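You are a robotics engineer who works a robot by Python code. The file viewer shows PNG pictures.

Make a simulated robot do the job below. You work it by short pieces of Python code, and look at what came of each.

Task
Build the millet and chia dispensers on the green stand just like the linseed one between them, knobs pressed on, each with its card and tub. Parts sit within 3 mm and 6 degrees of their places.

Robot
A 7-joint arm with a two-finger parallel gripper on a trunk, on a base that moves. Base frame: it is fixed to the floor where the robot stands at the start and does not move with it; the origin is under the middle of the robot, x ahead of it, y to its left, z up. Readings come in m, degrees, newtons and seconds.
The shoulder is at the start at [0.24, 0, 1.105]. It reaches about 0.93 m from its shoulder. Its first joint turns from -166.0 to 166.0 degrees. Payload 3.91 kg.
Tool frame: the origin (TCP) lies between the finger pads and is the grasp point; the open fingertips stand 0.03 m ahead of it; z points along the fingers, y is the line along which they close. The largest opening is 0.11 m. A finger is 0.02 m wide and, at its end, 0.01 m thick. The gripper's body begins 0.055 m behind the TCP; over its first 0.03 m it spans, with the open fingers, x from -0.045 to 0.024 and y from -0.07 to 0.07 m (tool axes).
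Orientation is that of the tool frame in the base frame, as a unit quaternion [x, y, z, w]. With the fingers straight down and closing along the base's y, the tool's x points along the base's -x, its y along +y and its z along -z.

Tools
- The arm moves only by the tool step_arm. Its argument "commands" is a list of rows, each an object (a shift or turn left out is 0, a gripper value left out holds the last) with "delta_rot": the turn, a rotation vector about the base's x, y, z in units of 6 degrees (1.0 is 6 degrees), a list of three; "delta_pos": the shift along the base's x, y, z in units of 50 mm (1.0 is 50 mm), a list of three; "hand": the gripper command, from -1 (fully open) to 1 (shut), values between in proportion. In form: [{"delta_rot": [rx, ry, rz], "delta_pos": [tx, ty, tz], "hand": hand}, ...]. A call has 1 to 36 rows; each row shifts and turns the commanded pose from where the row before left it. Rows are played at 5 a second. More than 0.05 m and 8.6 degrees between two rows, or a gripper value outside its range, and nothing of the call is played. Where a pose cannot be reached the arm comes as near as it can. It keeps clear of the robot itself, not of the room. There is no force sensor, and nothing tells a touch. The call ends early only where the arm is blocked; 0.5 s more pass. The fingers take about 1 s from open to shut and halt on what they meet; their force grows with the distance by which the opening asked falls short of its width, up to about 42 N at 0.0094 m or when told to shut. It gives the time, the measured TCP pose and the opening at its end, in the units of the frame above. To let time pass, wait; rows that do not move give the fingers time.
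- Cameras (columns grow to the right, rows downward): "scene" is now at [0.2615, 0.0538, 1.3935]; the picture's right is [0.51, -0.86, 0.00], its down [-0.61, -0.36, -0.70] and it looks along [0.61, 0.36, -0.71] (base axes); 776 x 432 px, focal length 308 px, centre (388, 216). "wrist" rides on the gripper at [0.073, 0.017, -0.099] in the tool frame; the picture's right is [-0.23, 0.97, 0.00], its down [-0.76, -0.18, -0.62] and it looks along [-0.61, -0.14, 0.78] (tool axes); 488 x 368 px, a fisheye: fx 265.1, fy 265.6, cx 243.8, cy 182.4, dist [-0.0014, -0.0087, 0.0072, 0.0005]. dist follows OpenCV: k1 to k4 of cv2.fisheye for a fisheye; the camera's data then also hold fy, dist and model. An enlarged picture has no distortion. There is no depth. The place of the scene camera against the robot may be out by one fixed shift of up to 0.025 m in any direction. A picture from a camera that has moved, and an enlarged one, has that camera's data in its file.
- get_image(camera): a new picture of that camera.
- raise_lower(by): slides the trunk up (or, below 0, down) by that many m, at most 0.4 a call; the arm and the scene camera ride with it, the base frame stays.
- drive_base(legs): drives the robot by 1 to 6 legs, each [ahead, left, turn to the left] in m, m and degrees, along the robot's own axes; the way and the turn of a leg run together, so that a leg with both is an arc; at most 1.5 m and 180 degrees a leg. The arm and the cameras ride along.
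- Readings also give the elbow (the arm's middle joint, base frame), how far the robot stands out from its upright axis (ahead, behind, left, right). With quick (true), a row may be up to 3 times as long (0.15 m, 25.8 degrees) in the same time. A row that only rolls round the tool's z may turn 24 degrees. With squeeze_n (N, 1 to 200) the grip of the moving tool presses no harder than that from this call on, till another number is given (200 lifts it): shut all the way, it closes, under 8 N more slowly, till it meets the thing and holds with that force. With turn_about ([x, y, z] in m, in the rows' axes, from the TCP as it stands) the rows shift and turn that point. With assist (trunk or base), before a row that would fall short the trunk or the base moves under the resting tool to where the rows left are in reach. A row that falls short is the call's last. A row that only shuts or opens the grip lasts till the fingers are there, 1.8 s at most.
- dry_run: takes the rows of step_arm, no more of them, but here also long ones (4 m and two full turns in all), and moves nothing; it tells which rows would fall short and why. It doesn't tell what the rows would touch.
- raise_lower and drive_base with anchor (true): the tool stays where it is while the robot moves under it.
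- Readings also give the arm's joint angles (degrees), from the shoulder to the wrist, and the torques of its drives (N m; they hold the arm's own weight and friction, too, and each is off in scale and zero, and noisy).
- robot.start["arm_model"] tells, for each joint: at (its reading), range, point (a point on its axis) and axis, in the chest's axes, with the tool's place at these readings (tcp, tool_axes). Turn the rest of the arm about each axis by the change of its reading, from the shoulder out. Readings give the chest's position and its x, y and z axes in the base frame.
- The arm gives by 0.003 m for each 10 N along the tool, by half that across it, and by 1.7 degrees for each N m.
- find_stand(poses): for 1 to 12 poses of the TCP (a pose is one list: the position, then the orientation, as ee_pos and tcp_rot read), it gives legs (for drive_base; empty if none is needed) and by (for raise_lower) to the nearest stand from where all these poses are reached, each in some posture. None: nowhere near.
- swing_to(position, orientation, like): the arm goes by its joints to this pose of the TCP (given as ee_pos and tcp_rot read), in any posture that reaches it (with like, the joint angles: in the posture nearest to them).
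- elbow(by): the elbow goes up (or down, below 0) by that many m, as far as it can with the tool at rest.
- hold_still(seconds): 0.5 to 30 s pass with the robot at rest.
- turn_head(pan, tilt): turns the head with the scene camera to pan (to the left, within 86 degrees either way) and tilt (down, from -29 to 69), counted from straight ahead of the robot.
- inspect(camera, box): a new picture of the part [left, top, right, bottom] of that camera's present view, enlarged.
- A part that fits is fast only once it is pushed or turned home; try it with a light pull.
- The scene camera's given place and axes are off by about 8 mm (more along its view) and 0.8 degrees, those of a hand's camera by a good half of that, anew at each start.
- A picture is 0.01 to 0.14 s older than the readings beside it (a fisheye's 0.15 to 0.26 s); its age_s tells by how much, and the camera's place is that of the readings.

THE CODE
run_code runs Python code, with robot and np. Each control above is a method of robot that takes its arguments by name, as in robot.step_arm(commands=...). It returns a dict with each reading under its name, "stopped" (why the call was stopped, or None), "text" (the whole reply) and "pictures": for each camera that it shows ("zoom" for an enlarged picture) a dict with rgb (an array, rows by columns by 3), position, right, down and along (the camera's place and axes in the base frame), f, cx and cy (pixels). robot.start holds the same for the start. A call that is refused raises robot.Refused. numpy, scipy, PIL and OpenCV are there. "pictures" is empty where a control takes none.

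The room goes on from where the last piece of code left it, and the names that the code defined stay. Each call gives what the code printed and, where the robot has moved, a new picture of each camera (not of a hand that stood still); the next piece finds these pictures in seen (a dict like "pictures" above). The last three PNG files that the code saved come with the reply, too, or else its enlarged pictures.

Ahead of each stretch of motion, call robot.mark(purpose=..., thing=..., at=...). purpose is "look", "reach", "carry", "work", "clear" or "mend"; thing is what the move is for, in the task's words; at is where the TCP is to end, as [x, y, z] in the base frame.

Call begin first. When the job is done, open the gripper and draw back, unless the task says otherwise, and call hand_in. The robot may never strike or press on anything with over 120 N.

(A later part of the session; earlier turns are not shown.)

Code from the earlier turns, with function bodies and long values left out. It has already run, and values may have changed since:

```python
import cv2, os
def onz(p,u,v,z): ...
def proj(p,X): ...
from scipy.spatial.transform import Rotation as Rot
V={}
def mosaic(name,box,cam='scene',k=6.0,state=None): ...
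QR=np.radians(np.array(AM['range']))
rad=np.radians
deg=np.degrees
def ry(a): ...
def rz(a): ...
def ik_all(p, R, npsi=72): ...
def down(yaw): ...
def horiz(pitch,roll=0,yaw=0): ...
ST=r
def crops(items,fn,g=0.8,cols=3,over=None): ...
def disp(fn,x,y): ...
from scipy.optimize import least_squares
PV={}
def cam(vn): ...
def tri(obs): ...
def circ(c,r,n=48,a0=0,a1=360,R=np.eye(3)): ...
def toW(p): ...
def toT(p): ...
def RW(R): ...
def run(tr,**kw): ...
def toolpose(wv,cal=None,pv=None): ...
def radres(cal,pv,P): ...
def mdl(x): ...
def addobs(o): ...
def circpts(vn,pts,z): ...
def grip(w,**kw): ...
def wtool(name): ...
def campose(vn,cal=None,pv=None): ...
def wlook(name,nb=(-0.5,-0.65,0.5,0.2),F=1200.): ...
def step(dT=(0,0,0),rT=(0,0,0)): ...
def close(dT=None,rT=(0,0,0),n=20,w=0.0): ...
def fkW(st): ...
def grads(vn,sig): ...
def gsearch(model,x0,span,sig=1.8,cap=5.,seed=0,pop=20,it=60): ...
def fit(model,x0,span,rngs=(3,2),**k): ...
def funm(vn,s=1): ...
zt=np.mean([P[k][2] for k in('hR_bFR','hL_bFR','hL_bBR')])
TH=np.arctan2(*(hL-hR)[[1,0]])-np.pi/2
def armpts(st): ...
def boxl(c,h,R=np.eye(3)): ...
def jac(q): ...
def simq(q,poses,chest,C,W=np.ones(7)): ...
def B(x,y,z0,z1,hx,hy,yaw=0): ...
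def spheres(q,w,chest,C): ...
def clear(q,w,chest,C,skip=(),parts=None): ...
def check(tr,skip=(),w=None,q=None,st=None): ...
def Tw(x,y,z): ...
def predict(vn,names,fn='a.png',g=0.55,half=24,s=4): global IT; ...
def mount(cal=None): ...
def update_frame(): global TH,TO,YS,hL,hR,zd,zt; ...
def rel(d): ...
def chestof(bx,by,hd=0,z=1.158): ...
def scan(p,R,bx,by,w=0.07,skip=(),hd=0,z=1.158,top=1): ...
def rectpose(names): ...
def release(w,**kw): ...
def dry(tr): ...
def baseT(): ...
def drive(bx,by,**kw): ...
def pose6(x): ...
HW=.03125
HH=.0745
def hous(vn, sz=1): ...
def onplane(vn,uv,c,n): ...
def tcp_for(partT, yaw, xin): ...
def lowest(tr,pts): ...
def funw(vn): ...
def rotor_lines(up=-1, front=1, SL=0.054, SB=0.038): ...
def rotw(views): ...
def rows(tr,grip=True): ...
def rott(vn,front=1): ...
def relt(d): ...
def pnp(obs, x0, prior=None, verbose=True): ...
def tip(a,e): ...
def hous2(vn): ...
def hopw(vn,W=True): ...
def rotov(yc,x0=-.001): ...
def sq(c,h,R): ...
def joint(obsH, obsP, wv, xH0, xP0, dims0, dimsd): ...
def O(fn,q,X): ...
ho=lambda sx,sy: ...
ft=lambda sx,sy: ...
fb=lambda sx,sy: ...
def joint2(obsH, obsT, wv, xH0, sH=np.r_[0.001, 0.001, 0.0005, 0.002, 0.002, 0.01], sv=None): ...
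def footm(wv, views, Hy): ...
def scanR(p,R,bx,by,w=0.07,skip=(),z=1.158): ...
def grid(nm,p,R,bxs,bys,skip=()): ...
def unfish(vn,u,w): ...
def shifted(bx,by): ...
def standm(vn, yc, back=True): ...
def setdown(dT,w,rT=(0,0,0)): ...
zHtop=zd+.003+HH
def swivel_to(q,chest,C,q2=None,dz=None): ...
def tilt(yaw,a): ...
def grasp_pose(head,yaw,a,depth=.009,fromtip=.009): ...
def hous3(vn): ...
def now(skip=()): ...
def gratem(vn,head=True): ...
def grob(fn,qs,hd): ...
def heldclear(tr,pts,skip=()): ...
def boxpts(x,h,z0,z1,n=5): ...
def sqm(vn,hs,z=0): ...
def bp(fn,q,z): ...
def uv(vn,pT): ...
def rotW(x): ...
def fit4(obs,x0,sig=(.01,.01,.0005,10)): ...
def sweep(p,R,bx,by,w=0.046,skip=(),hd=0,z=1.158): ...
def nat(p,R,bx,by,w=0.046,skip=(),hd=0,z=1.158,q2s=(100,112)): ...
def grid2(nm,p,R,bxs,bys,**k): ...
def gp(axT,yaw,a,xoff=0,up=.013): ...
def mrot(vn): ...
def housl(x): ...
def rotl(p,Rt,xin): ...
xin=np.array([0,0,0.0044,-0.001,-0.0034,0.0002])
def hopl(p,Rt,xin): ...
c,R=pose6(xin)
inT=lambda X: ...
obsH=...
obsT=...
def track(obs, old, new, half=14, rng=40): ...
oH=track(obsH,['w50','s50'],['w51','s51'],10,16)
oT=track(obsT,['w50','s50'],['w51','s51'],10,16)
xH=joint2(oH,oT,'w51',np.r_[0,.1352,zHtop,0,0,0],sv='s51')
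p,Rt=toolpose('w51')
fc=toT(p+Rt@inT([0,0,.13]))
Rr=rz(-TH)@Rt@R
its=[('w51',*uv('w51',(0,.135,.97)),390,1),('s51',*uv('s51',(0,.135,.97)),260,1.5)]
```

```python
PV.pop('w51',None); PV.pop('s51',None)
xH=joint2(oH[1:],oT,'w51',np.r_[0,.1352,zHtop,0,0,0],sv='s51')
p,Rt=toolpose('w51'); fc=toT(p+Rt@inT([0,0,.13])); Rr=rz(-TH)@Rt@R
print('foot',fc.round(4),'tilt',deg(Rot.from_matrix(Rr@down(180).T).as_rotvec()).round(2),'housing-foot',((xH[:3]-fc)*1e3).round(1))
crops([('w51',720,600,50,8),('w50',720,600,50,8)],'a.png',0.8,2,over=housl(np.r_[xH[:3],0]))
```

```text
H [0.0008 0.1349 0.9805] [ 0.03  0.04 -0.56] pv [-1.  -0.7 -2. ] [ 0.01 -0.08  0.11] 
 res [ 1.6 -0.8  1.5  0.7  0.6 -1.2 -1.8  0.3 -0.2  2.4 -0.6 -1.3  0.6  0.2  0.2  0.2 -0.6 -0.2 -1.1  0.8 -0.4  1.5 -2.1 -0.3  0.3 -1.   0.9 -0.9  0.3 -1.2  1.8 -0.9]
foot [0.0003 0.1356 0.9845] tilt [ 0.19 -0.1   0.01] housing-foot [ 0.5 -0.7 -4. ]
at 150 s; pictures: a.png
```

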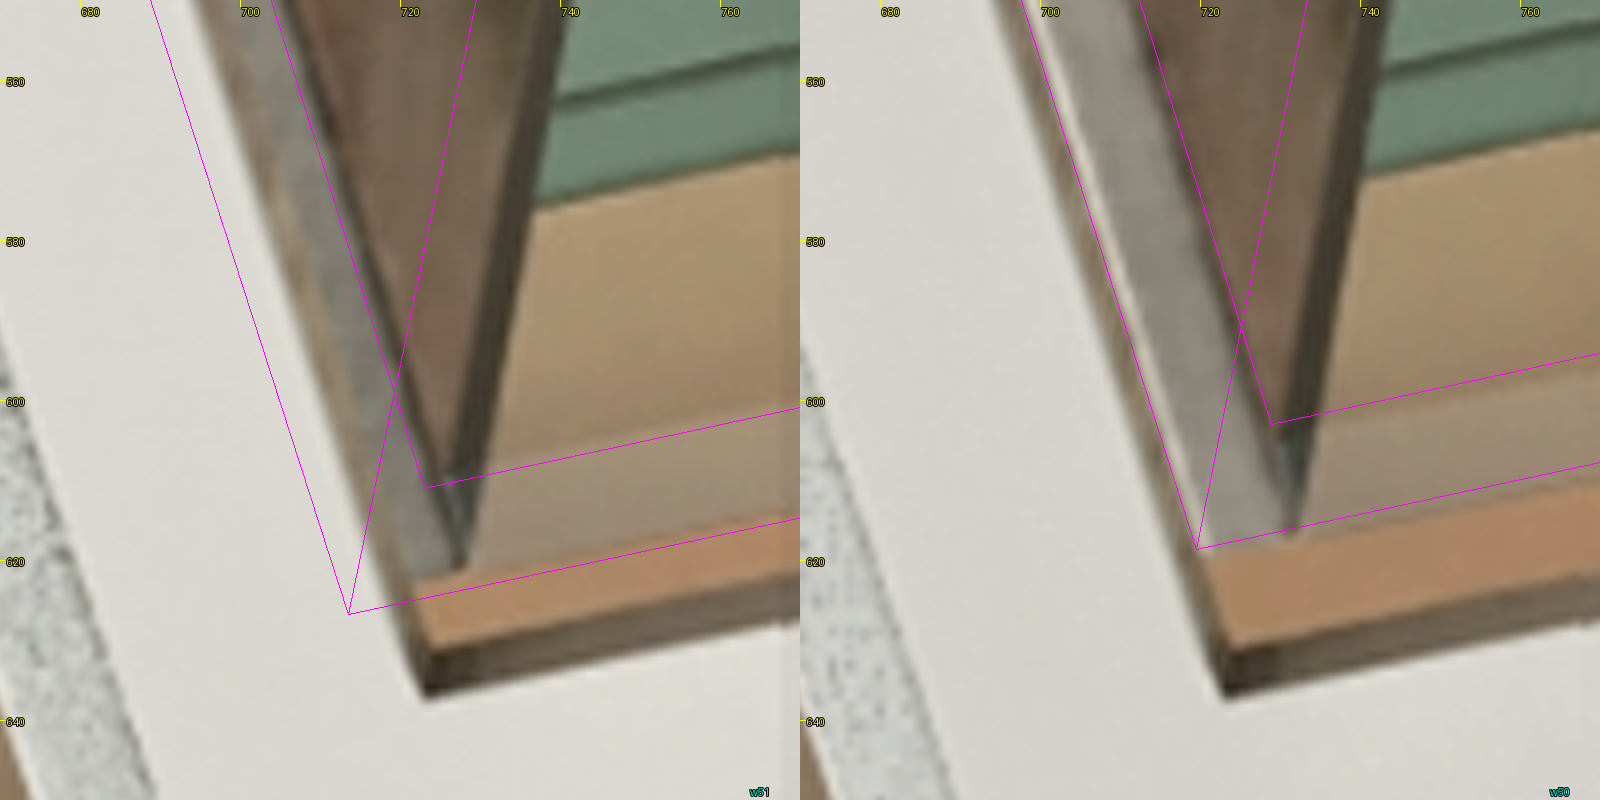

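```python
tr=[step((0.0005,-0.0008,-0.001)),step((0.0005,-0.0008,-0.004)),step((0.0005,-0.0008,-0.008)),step((0.0005,-0.0008,-0.012)),step((0.0005,-0.0008,-0.0148))]
run(tr)
wlook('w52',nb=(-0.7,-0.75,0.9,0.35)); mosaic('s52',(170,120,375,275),state=ST)
oT2=track([o for o in oT if o[0]=='w51'],['w51'],['w52'],10,16)
x=fit(sqm(['s52'],(.049,.046)),[0,0.135,1.100,0],[.003,.003,.003,2])
def hopW(x): 
    c=toW(x[:3]); R=RW(down(x[3])); return [sq(c,.049,R),sq(c+R[:,2]*.1154,.025,R),sq(c+R[:,2]*.13,.0352,R)]
crops([('s52',*uv('s52',(0,.09,1.04)),520,1.5)],'a.png',0.7,1,over=hopW([0,.135,1.1,0])+hopW([0,0,1.1,0]))
```

```text
t 151.6 stop None T [0.0009 0.1327 1.1055] err mm [ 0.1  1.  -0.7] deg [ 0.14 -0.06 -0.1 ] w 0.0977 
 q [29.1, 107.4, -74.9, 120.3, 112.3, -93.4, -86.7] tau [-1.38, 12.2, 8.32, -3.34, 0.02, -0.16, -0.03] elbowT [-0.012 -0.229  1.276] chest z 1.1583
w52 tool T [-0.0001  0.1327  1.1061] vs cmd [-0.9  1.  -0.1] [ 0.27 -0.08 -0.07]
w51 [ 0.  -0.1] 1.0; w51 [-0. -0.] 1.0; w51 [0.1 0. ] 0.98; 
score 0.74 {'s52': (1.27, 0.43)} [-0.0004  0.1324  1.1005  0.0358]
at 152 s; pictures: scene, wrist, a.png
```

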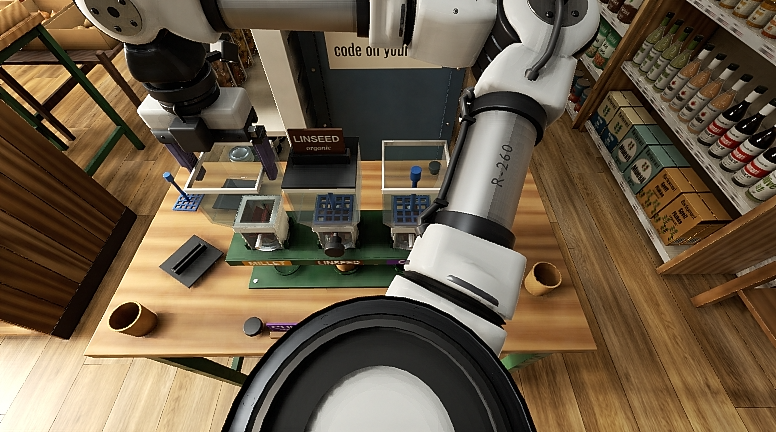

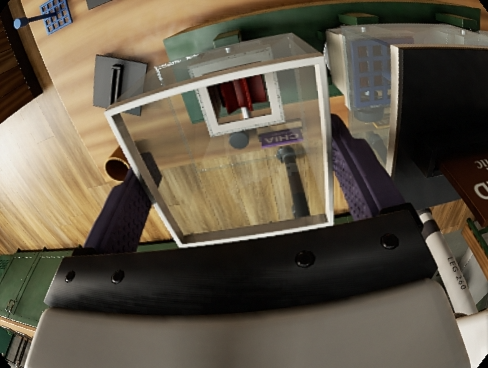

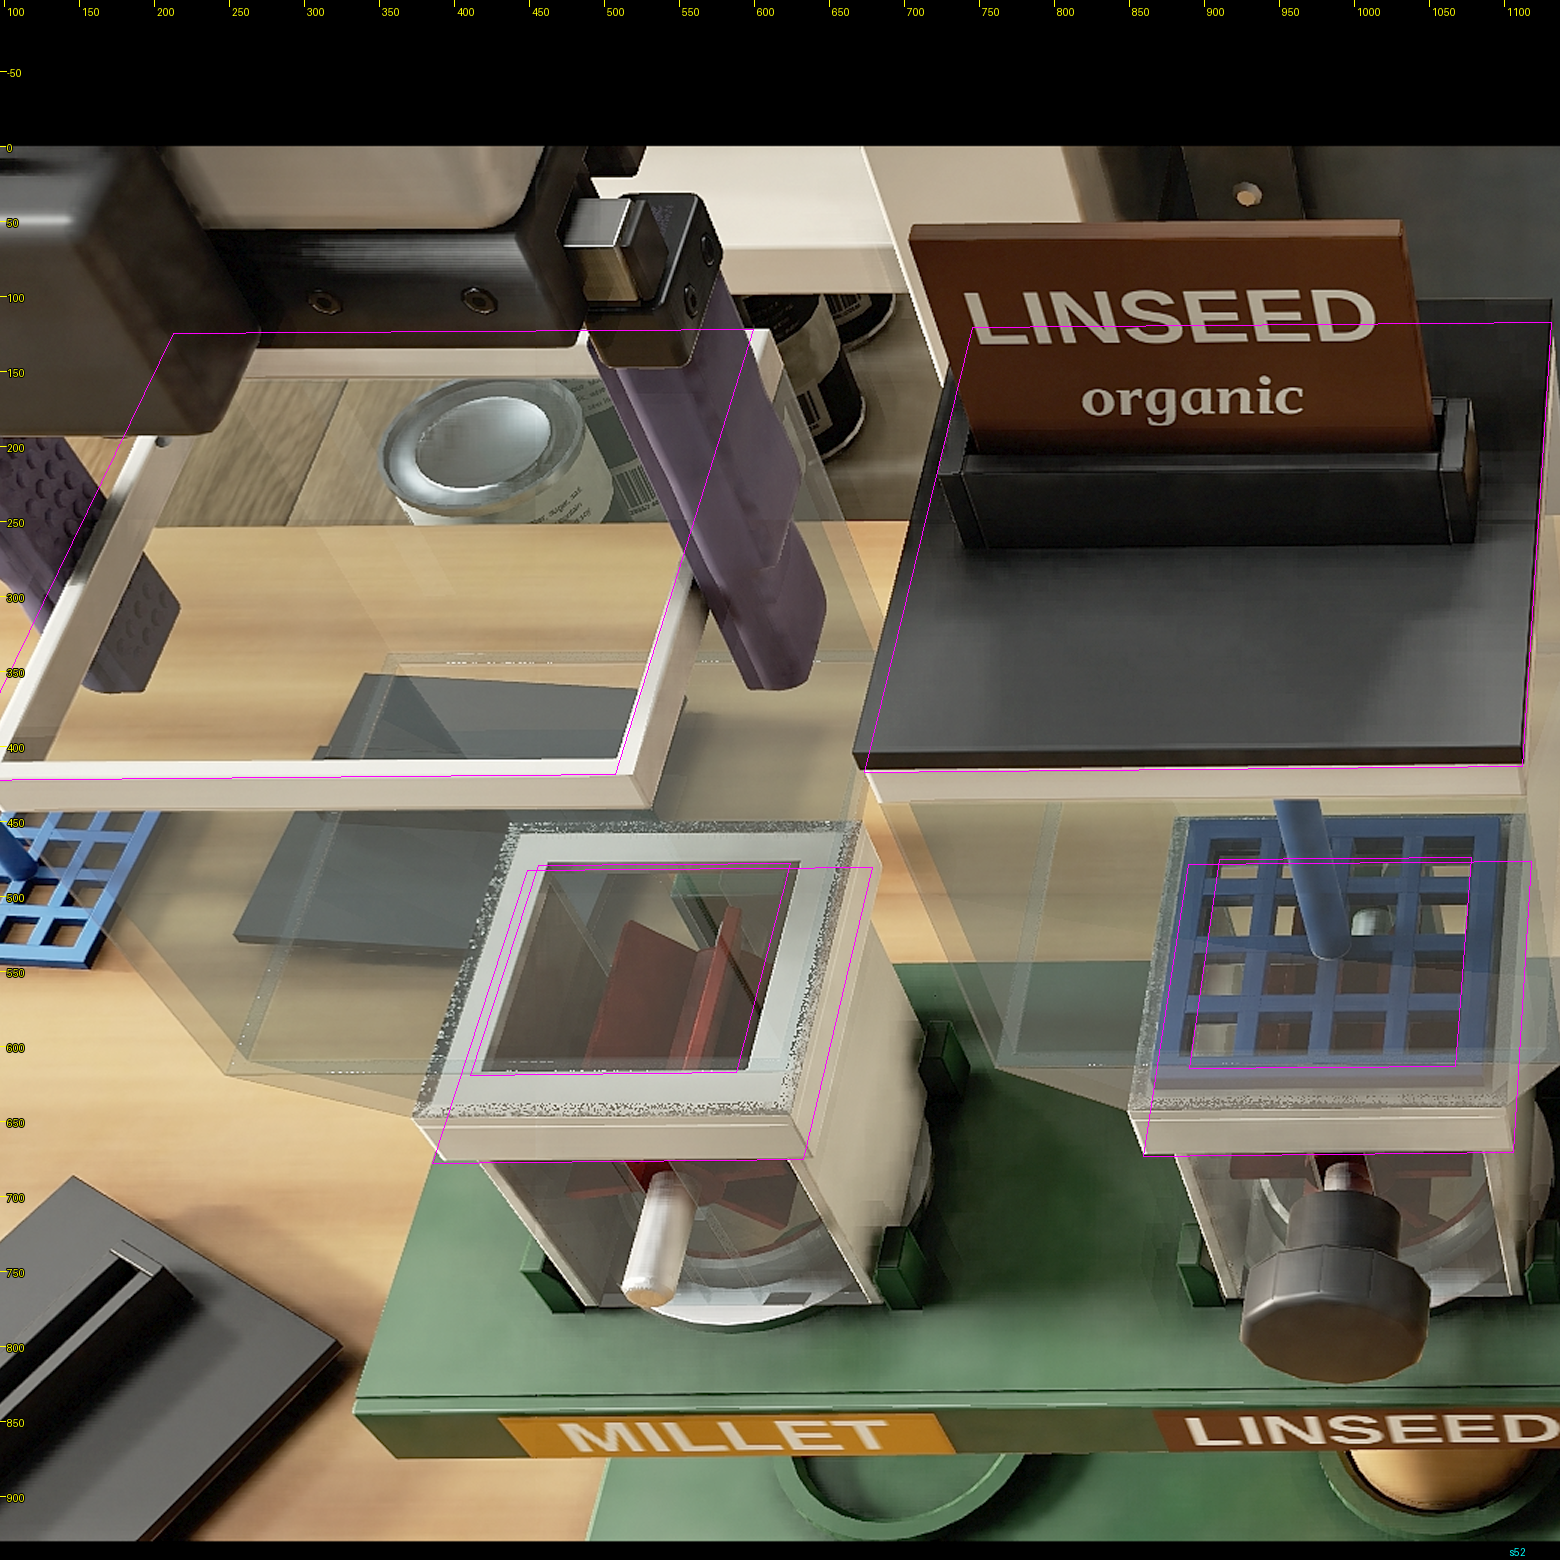

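```python
run([step((0.0002,0.0016,0)),step((0.0004,0.0032,0))])
mosaic('s53',(170,120,375,275),state=ST)
x=fit(sqm(['s53'],(.049,.046)),[0,0.135,1.100,0],[.003,.003,.001,1])
its=[('s53',*uv('s53',(0,.135,.95)),260,1.5),('s53',*uv('s53',(0,.135,1.1)),390,1)]
crops(its,'a.png',0.7,2,over=hopW([0,.135,1.1,0])+[(l,(0,255,0)) for l in housl(np.r_[0,.135,zHtop,0])])
```

```text
t 152.4 stop None T [0.002  0.1369 1.1059] err mm [ 0.8  2.  -0.3] deg [ 0.14 -0.06 -0.1 ] w 0.0977 
 q [28.4, 107.5, -75.1, 119.8, 112.2, -93.5, -86.5] tau [-1.54, 12.77, 8.91, -3.7, -0.21, 0.24, 0.04] elbowT [-0.008 -0.225  1.278] chest z 1.1582
score 0.75 {'s53': (1.4, 0.47)} [0.0012 0.1366 1.0995 0.062 ]
at 152 s; pictures: scene, wrist, a.png
```

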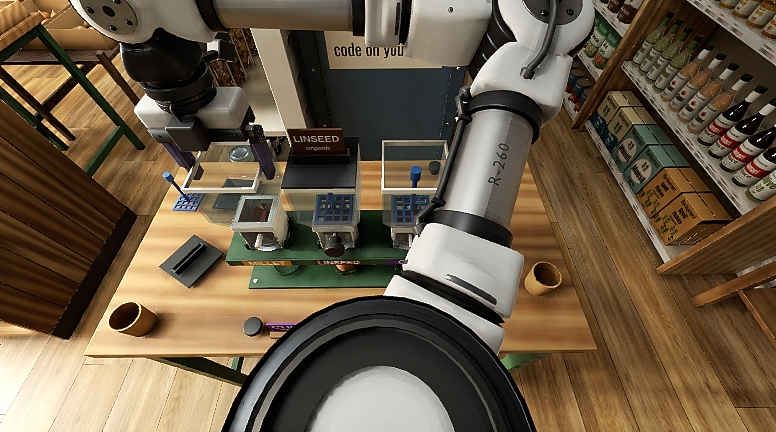

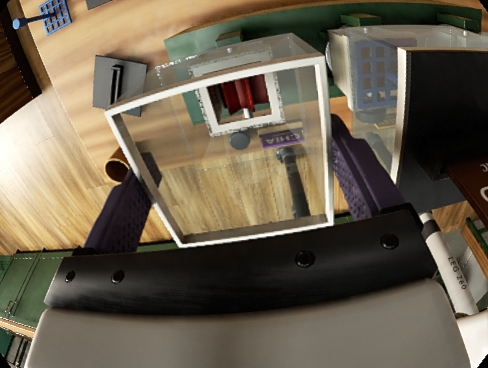

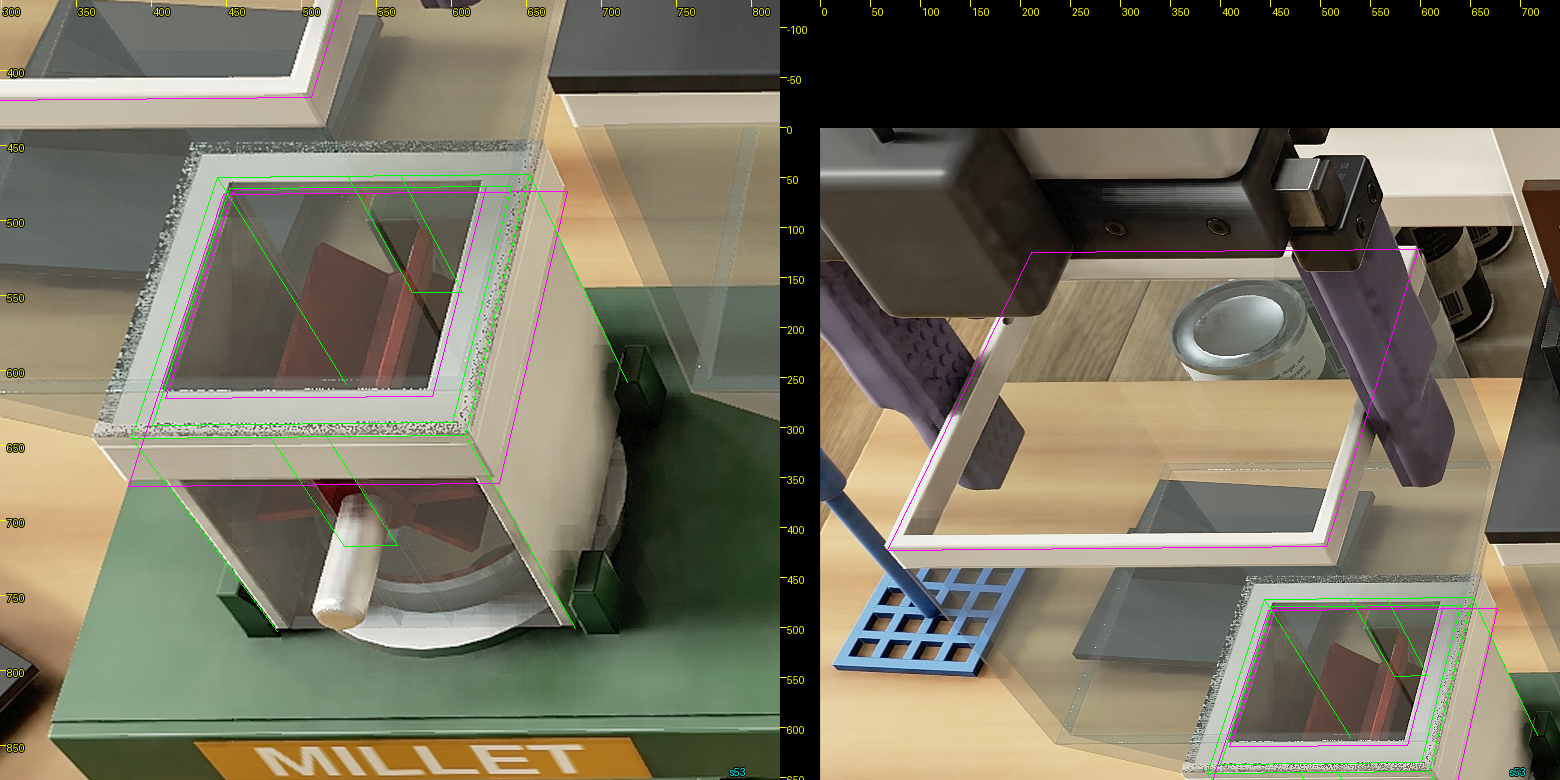

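```python
its=[]
for vn in['s39','s52','s1','w6','w26','w44','s22','w28','w25']:
    u=uv(vn,(-0.055,0,0.945)); H,W_=V[vn]['rgb'].shape[:2]; d=np.linalg.norm(cam(vn)['position']-Tw(-.055,0,.945)); hf=V[vn]['f']*0.032/d
    if 0<u[0]<W_ and 0<u[1]<H: its.append((vn,u[0],u[1],hf,260/hf)); print(vn,toT(cam(vn)['position']).round(2))
crops(its,'a.png',0.55,3)
its=[]
for vn,P in[('s39',(-0.143,0.172,.795)),('s40',(-0.143,0.172,.795)),('s40',(0.28,-0.223,.795)),('w41',(0.28,-0.223,.795)),('w28',(-0.143,0.172,.795)),('w26',(-0.143,0.172,.795)),('w22',(0.28,-0.223,.795)),('w50',(-0.143,0.172,.795))]:
    u=uv(vn,P); H,W_=V[vn]['rgb'].shape[:2]; d=np.linalg.norm(cam(vn)['position']-Tw(*P)); hf=V[vn]['f']*0.032/d
    if 0<u[0]<W_ and 0<u[1]<H: its.append((vn,u[0],u[1],hf,260/hf)); print(vn,toT(cam(vn)['position']).round(2))
crops(its,'b.png',0.55,3)
```

```text
s39 [-0.42  0.32  1.42]
s52 [-0.32 -0.09  1.42]
s1 [-0.32 -0.    1.42]
w6 [-0.08 -0.11  1.08]
w26 [-0.08  0.16  1.08]
w44 [0.04 0.11 1.18]
s22 [-0.36 -0.02  1.42]
w25 [-0.24  0.07  1.17]
s39 [-0.42  0.32  1.42]
s40 [-0.32 -0.09  1.42]
s40 [-0.32 -0.09  1.42]
w41 [ 0.14 -0.01  1.08]
w28 [-0.21  0.3   1.01]
w22 [ 0.16 -0.32  0.98]
w50 [0.07 0.11 1.22]
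at 152 s; pictures: a.png, b.png
```

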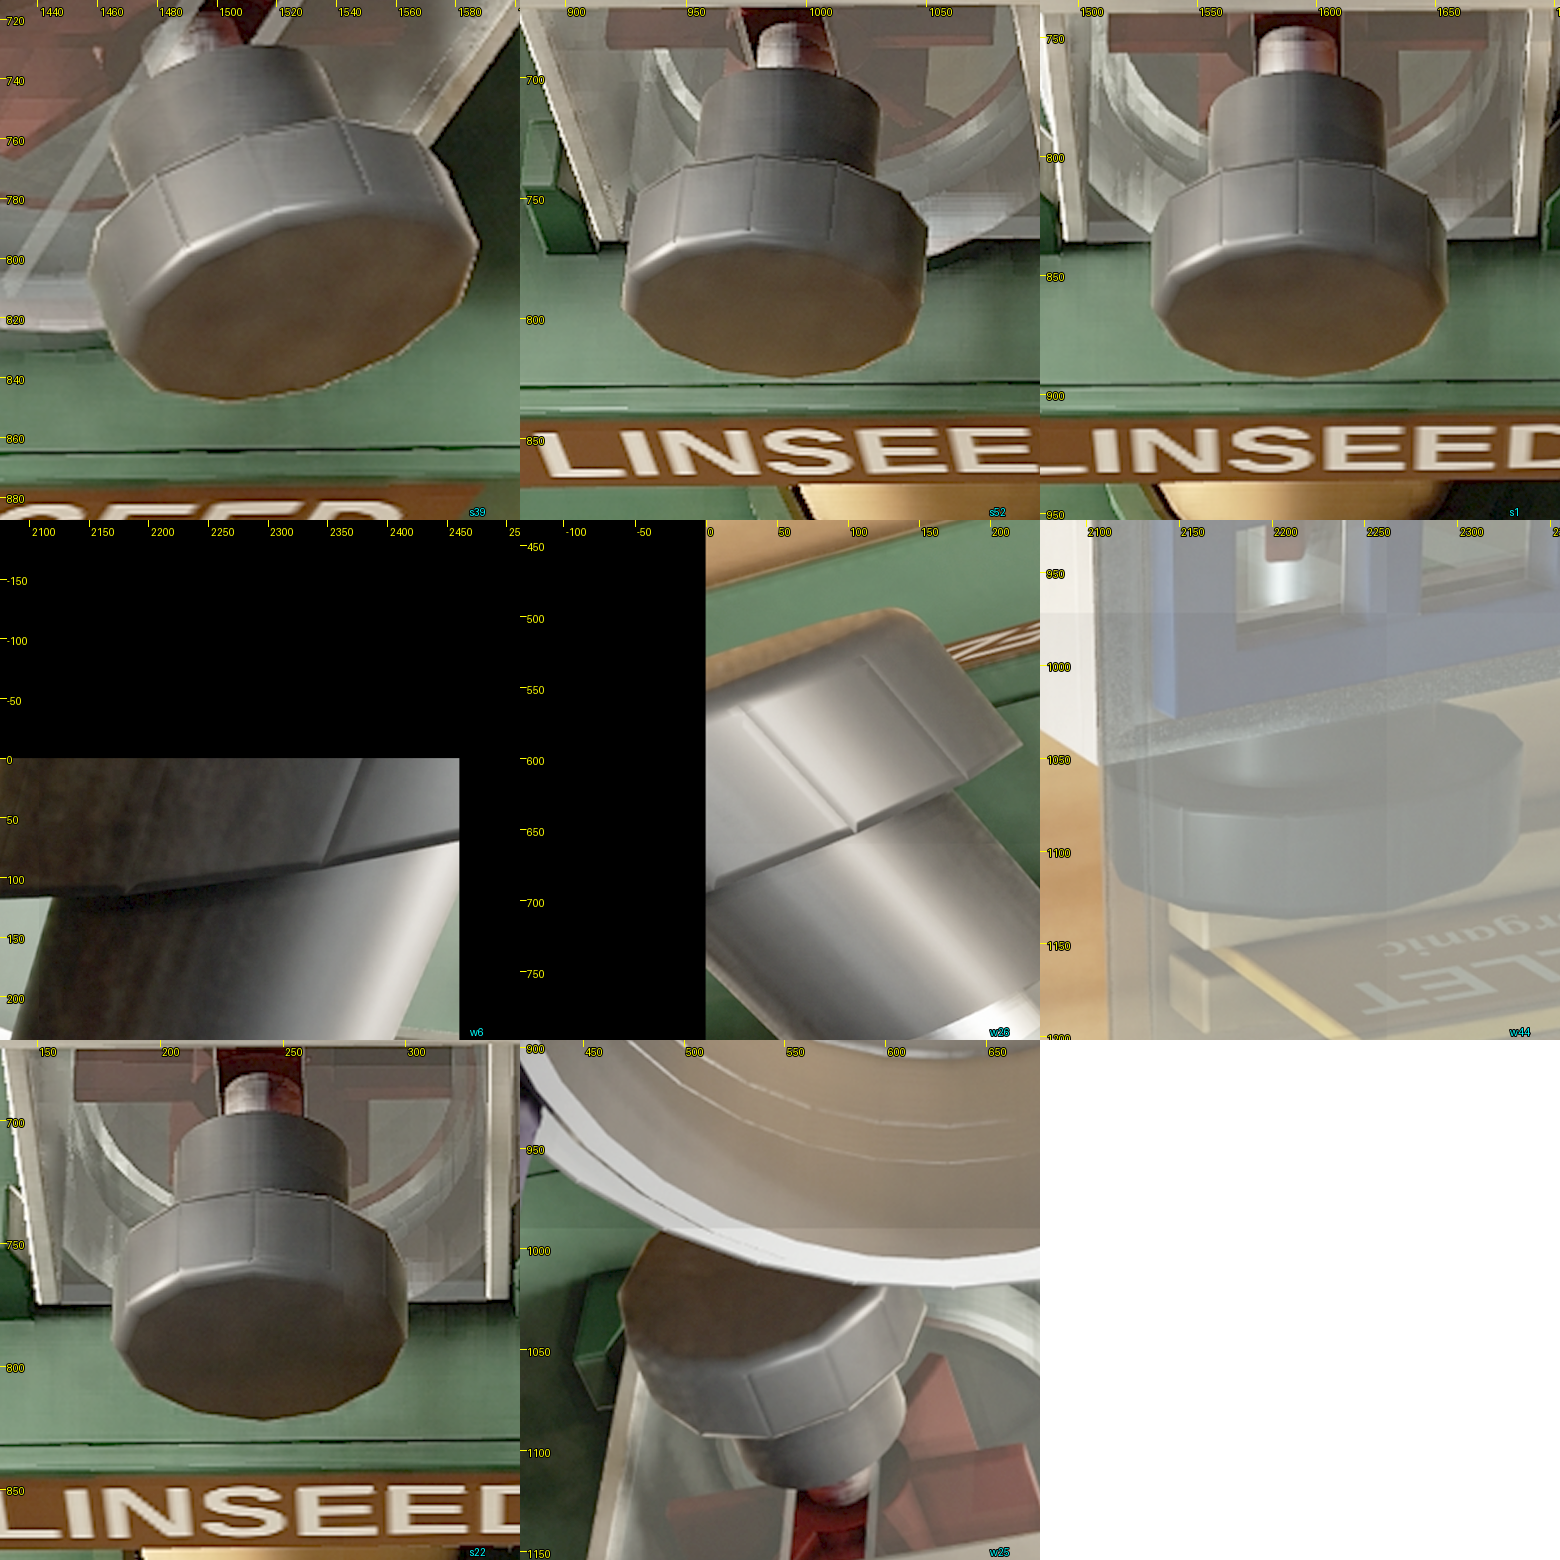

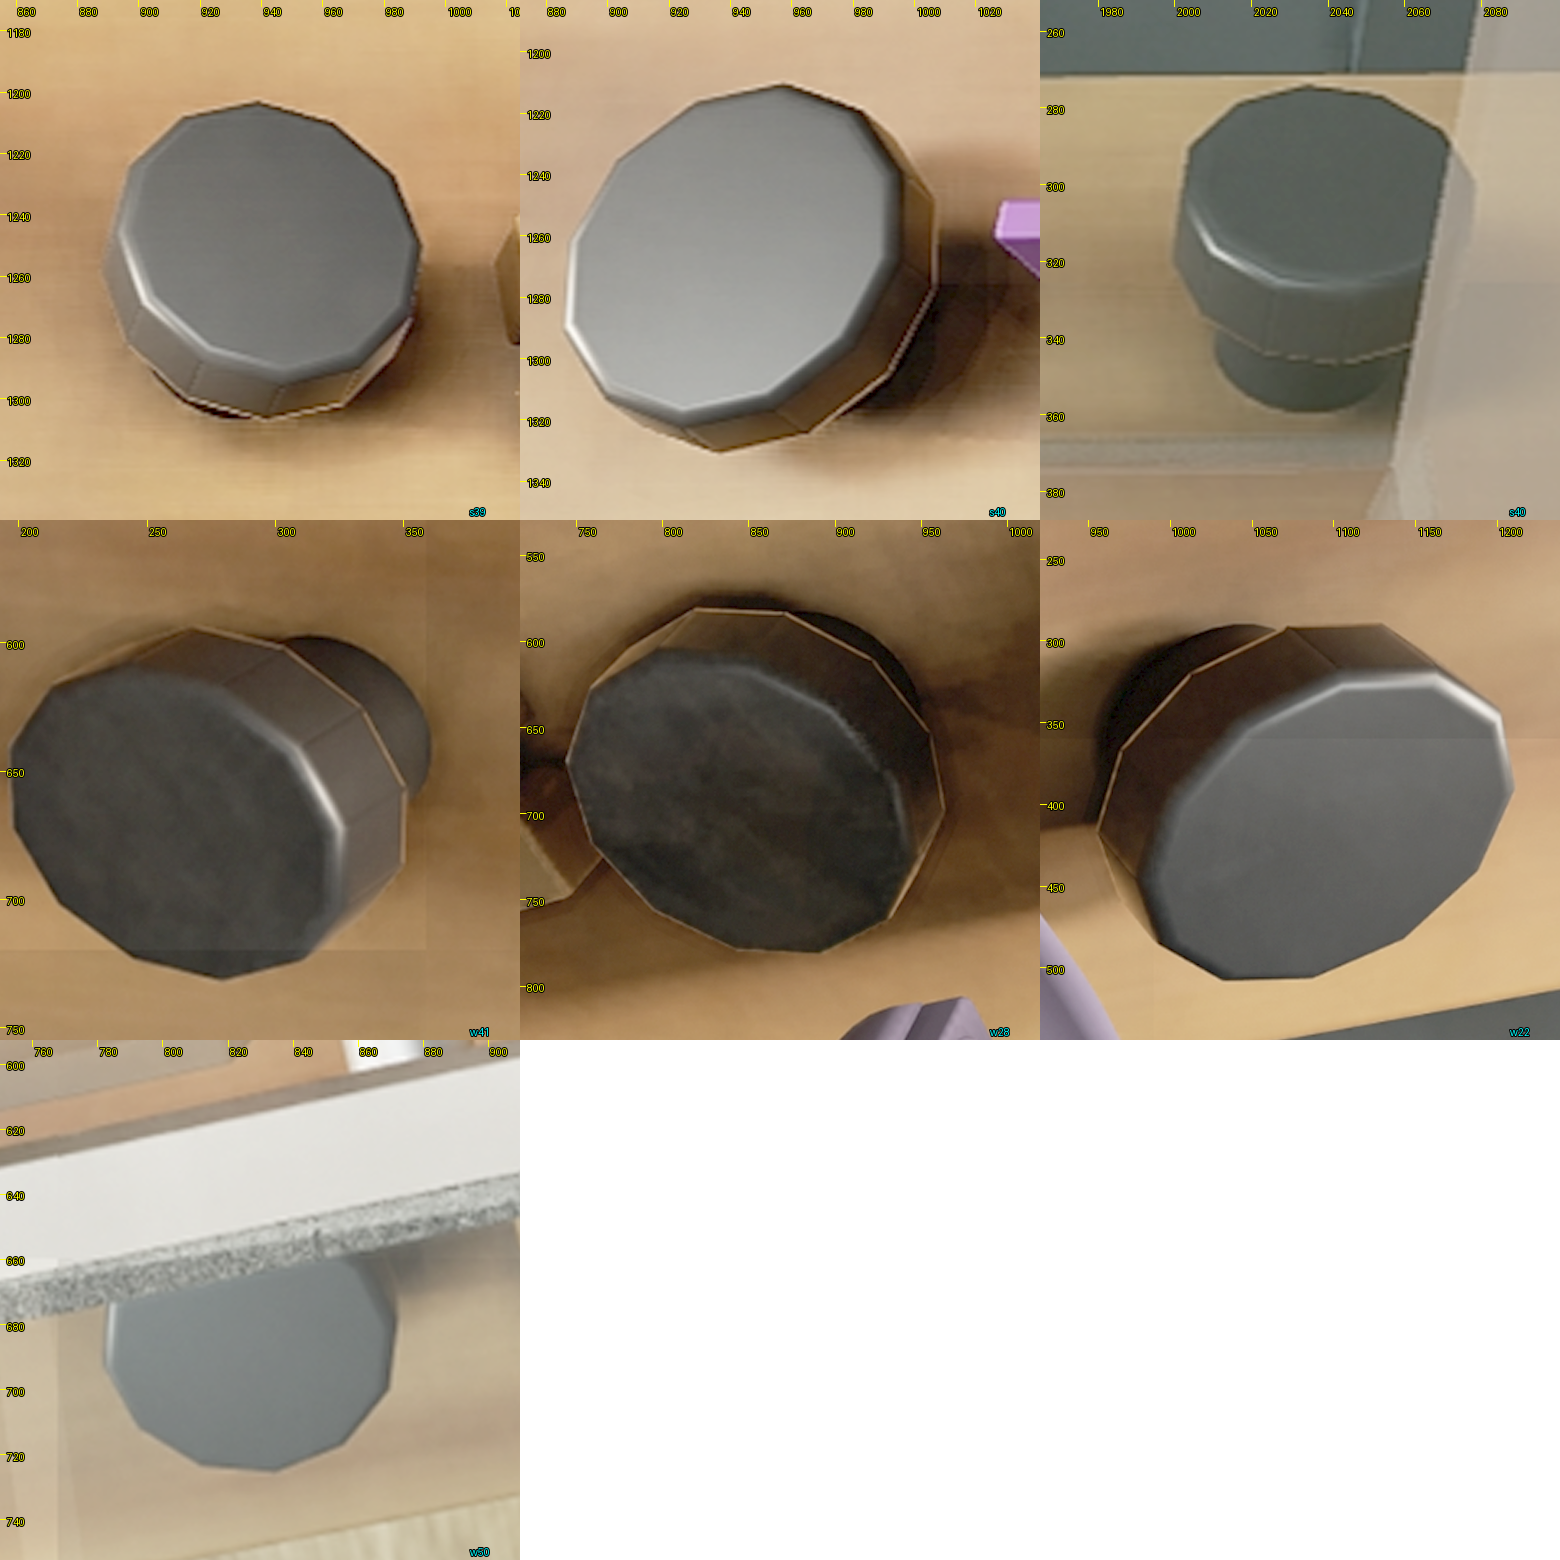

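```python
lo={'k1':[(191,405),(263,420),(343,407),(719,451),(809,433),(889,369),(934,286),(696,608),(785,612),(873,660),(930,733),(943,810)],
    'k2':[(193,627),(283,646),(360,707),(405,786),(403,862),(1287,629),(1193,673),(1122,748),(1099,832),(1381,625),(1337,361),(1268,354)],
    'kl':[(159,177),(246,133),(340,120),(415,133),(688,165),(755,154),(826,166),(1222,172),(1300,160),(1379,170),(177,1203),(254,1191),(329,1202),(855,833),(967,778),(1021,744),(701,1434),(773,1436),(853,1412),(902,1367)]}
up={'k1':[(258,101),(183,117),(333,122),(392,174),(422,246),(130,166),(785,84),(698,102),(618,160),(571,240),(565,327),(566,762),(591,843),(653,908),(737,950),(819,952)],
    'k2':[(10,748),(14,826),(59,904),(134,957),(222,980),(306,958),(1223,979),(1313,977),(1405,938),(1478,870),(1514,787),(1309,85),(1383,96),(1238,103)],
    'kl':[(159,389),(232,401),(322,387),(402,352),(459,302),(1300,378),(1226,367),(1374,367),(792,378),(718,368),(858,369)]}
hb={'k1':[(830,613),(900,660)],'k2':[(1310,411),(1240,392),(310,636),(390,671),(1245,624),(1150,660)],'kl':[(1299,70),(1240,84),(790,68),(850,88),(240,46),(820,1488)]}
def kframe(k,x):
    if k=='kl': return toW(x[:3]),RW(ry(rad(90))@rz(rad(x[3])))
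    return toW(x[:3]),RW(down(x[3]))
def ring(r,z,n=12): a=np.arange(n)*2*np.pi/n; return np.c_[r*np.cos(a),r*np.sin(a),z+0*a]
KO={k:[[disp('a' if k=='kl' else 'b',*q) for q in D[k]] for D in(lo,up,hb)] for k in lo}
vs=sorted({vn for k in KO for L in KO[k] for vn,_ in L}); CM={vn:cam(vn) for vn in vs}
def kres(x):
    r,t,h,rh,ru,zu=x[:6]; o=[]; off=x[18:].reshape(-1,2); j=0
    for i,k in enumerate(('k1','k2','kl')):
        xx=x[6+4*i:10+4*i].copy()
        if k!='kl': o.append([(xx[2]-zt-h)/.0003])
        c,R=kframe(k,xx)
        for L,P in zip(KO[k],(ring(r,t),ring(ru,zu),ring(rh,h,720))):
            for vn,q in L:
                d=proj(CM[vn],c+P@R.T)+off[vs.index(vn)]-q; o.append(d[np.linalg.norm(d,axis=1).argmin()])
    return np.r_[np.concatenate(o),np.concatenate([off[i]/(1.5 if vn[0]=='s' else 6) for i,vn in enumerate(vs)]),(zu-.0006)/.0002]
best=None
for ph_ in(0,10,20):
    x0=np.r_[.0175,.011,.026,.011,.017,.0006, -.143,.172,.8046,ph_, .28,-.223,.8046,ph_, -.064,0,.945,0, np.zeros(2*len(vs))]
    s=least_squares(kres,x0,x_scale=np.r_[[.001]*6,[.001,.001,.001,3]*3,np.ones(2*len(vs))],loss='soft_l1'); print(round(s.cost,1),s.x[:18].round(4))
    if best is None or s.cost<best.cost: best=s
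print(dict(zip(vs,best.x[18:].reshape(-1,2).round(1).tolist()))); print(np.abs(best.fun).round(1).max(),np.sqrt((best.fun**2).mean()))
```

```text
49.5 [ 0.0179  0.0113  0.0274  0.0111  0.0176  0.0006 -0.1451  0.1732  0.8062 -3.4431  0.2814 -0.2248  0.8055  3.8233 -0.0638 -0.0001  0.9479 -0.1246]
376.5 [ 0.0178  0.0115  0.0271  0.0114  0.0174  0.0006 -0.1417  0.1711  0.8055 12.3445  0.281  -0.2245  0.8057  3.8223 -0.0639 -0.0001  0.9482 -0.1065]
351.1 [ 0.0179  0.0115  0.0269  0.012   0.0175  0.0006 -0.1451  0.1733  0.8056 26.5797  0.2817 -0.2207  0.8055 17.2265 -0.0638 -0.0001  0.9476 -0.0911]
{'s1': [-0.4, 0.9], 's22': [-0.7, 1.1], 's39': [0.4, 0.1], 's40': [1.9, -0.8], 's52': [-0.8, 0.2], 'w22': [-0.2, -3.9], 'w25': [0.6, 1.1], 'w26': [6.8, 1.8], 'w28': [-1.7, 3.1], 'w41': [-4.0, -1.0]}
3.8 0.8055650426926522
at 152 s; pictures: none, as the robot has not moved
```

```python
KR,KT,KH,KRH=.018,.0113,.027,.011
xk1=best.x[6:10].copy(); xk2=best.x[10:14].copy(); xkl=best.x[14:18].copy()
its=[]
for vn,P in[('s39',(-0.045,-.135,0.945)),('s40',(-0.045,-.135,0.945)),('s37',(-0.045,-.135,0.945)),('s22',(-0.045,-.135,0.945)),('w38',(-0.045,-.135,0.945)),('w37',(-0.045,-.135,0.945)),('w21',(-0.045,-.135,0.945)),('s53',(-0.045,.135,0.945)),('w47',(-0.045,.135,0.945))]:
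    u=uv(vn,P); H,W_=V[vn]['rgb'].shape[:2]; d=np.linalg.norm(cam(vn)['position']-Tw(*P)); hf=V[vn]['f']*0.02/d
    if 0<u[0]<W_ and 0<u[1]<H: its.append((vn,u[0],u[1],hf,260/hf)); print(vn,toT(cam(vn)['position']).round(2))
cx=lambda c,r: toW(np.array(c)+circ([0,0,0],r,R=ry(rad(90))))
crops(its,'a.png',0.8,3,over=[cx([-.0545,-.135,.945],.0035),cx([-.0535,-.135,.945],.0045),cx([-.052,.135,.945],.0035),cx([-.051,.135,.945],.0045)])
```

```text
s39 [-0.42  0.32  1.42]
s40 [-0.32 -0.09  1.42]
s37 [-0.42  0.32  1.42]
s22 [-0.36 -0.02  1.42]
w38 [-0.1  -0.11  1.19]
w37 [-0.1  -0.11  1.19]
w21 [-0.08 -0.11  1.2 ]
s53 [-0.32 -0.09  1.42]
w47 [0.04 0.11 1.1 ]
at 152 s; pictures: a.png
```

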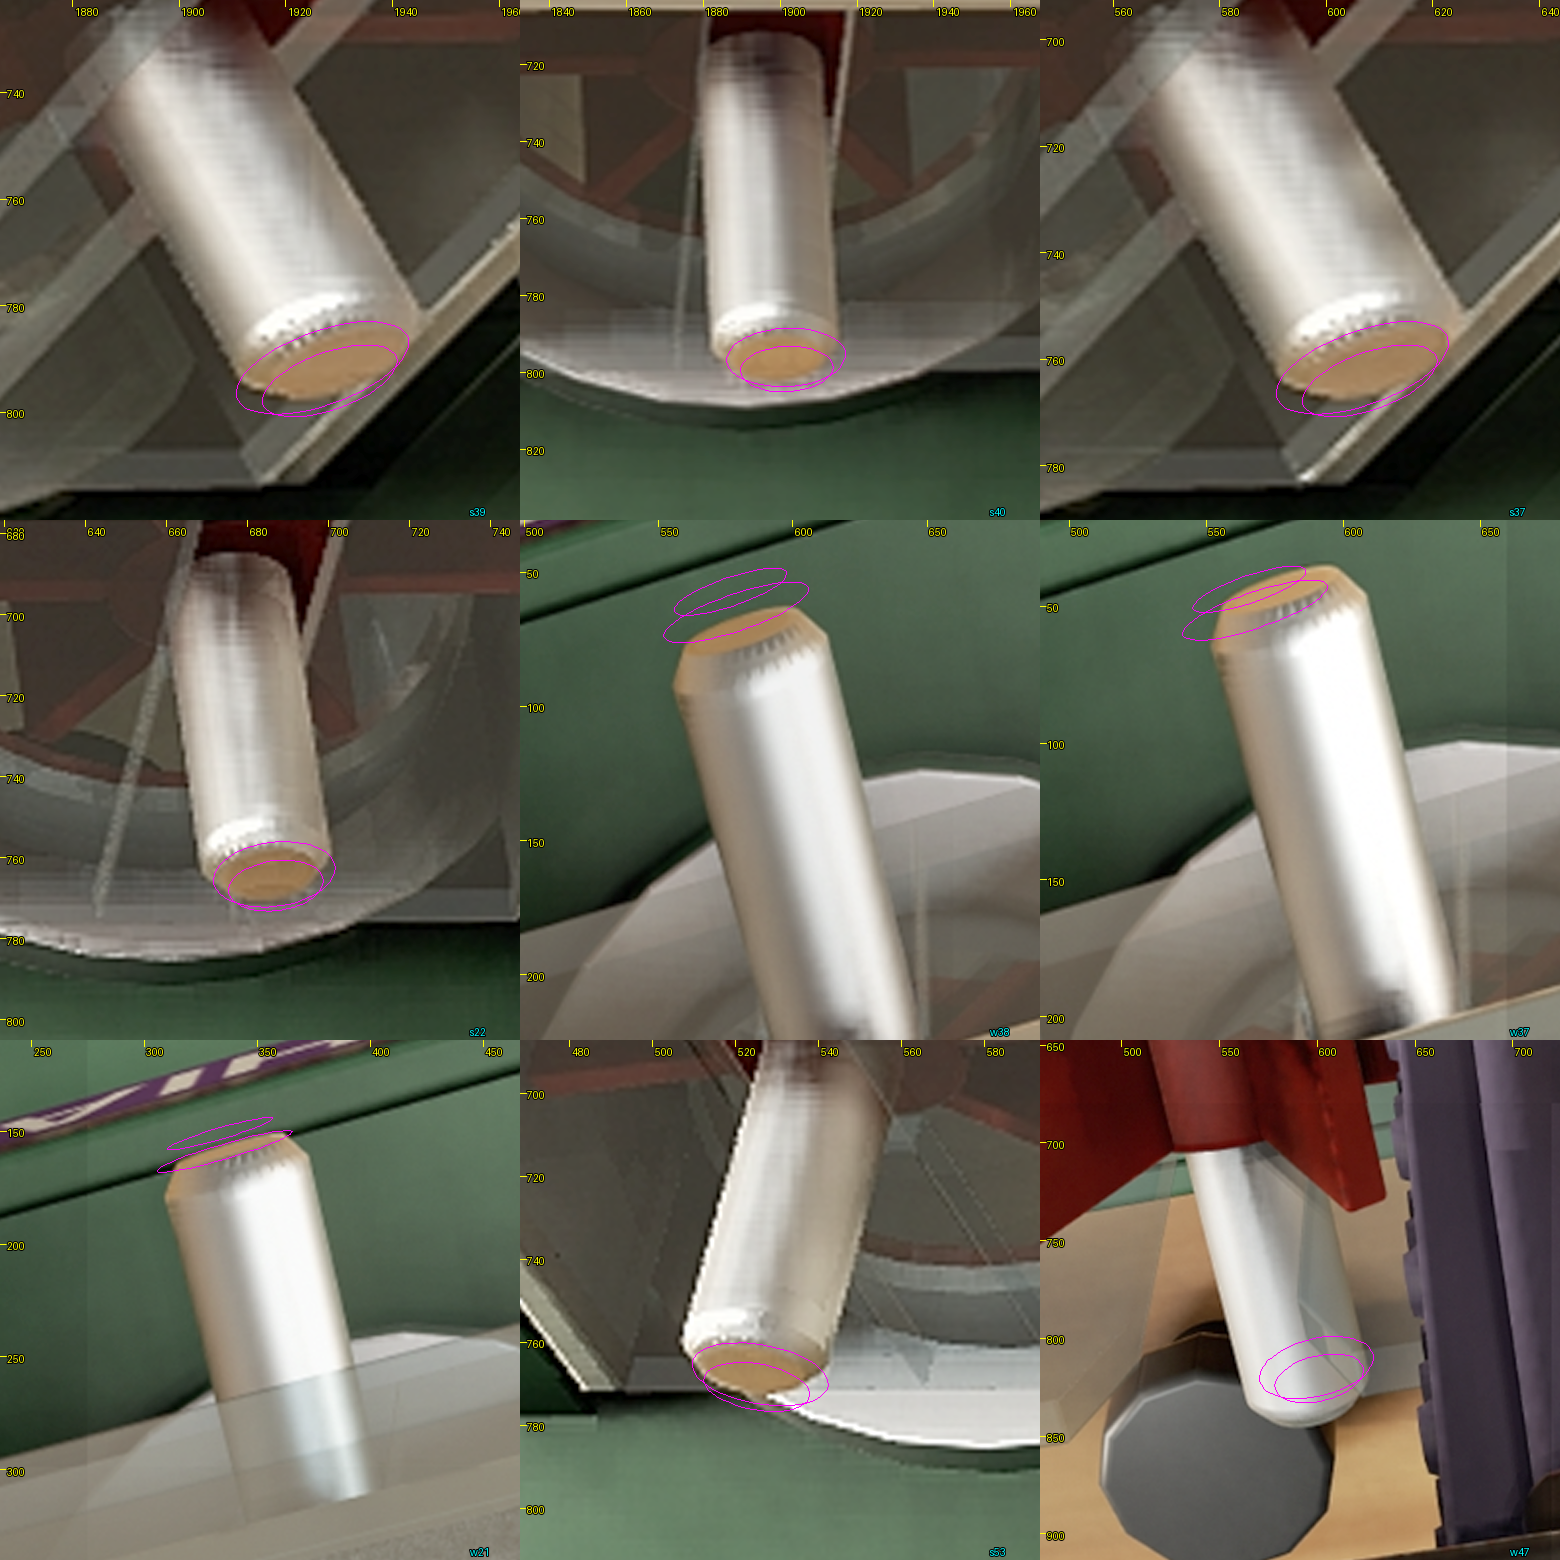

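```python
o=[disp('a',323,366),disp('a',779,356),disp('a',1363,367),disp('a',788,878),disp('a',740,630),disp('a',1277,589),disp('a',233,1150)]
for sel in([0,1],[2,1],[0,3],[0,1,2,3],[0,1,2,3,4,5,6]): print(sel,toT(tri([o[i] for i in sel])).round(4))
print('millet tip',toT(onz(cam('s53'),*disp('a',750,1373)[1],.946)).round(4))
def solns(p,R,bx,by,w=0.036,skip=(),hd=0,z=1.158):
    chest,C=chestof(bx,by,hd,z); out=[]
    for q,e in ik_all(C.T@(Tw(*p)-chest),C.T@RW(R),48):
        if np.minimum(q-QR[:,0],QR[:,1]-q).min()<rad(3) or q[1]<rad(40) or q[2]>0 or q[0]>rad(115) or q[3]<rad(25): continue
        out.append((deg(q).round(0).astype(int).tolist(),clear(q,w,chest,C,skip)['arm'],toT(chest+C@e).round(2).tolist()))
    return out
for bx,by in[(-0.66,0.33),(-0.72,0.33),(-0.8,0.2),(-0.85,0.0),(-0.9,0.0),(-0.85,0.15)]:
    for y in(-.135,.135):
        S=solns((-0.085,y,0.946),horiz(0,180),bx,by); print(bx,by,y,len(S))
        for s_ in S:
            if s_[0][1] in range(68,100) and abs(s_[0][2]+95)<5: print('    ',s_)
```

```text
[0, 1] [-0.0538 -0.1344  0.9458]
[2, 1] [-0.0539 -0.1344  0.9457]
[0, 3] [-0.0432 -0.1394  0.9386]
[0, 1, 2, 3] [-0.0471 -0.1377  0.9403]
[0, 1, 2, 3, 4, 5, 6] [-0.0512 -0.135   0.9446]
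millet tip [-0.0514  0.1353  0.946 ]
-0.66 0.33 -0.135 4
-0.66 0.33 0.135 2
-0.72 0.33 -0.135 12
-0.72 0.33 0.135 10
-0.8 0.2 -0.135 20
-0.8 0.2 0.135 26
-0.85 0.0 -0.135 25
-0.85 0.0 0.135 22
-0.9 0.0 -0.135 25
-0.9 0.0 0.135 21
-0.85 0.15 -0.135 23
-0.85 0.15 0.135 26
at 152 s; pictures: none, as the robot has not moved
```

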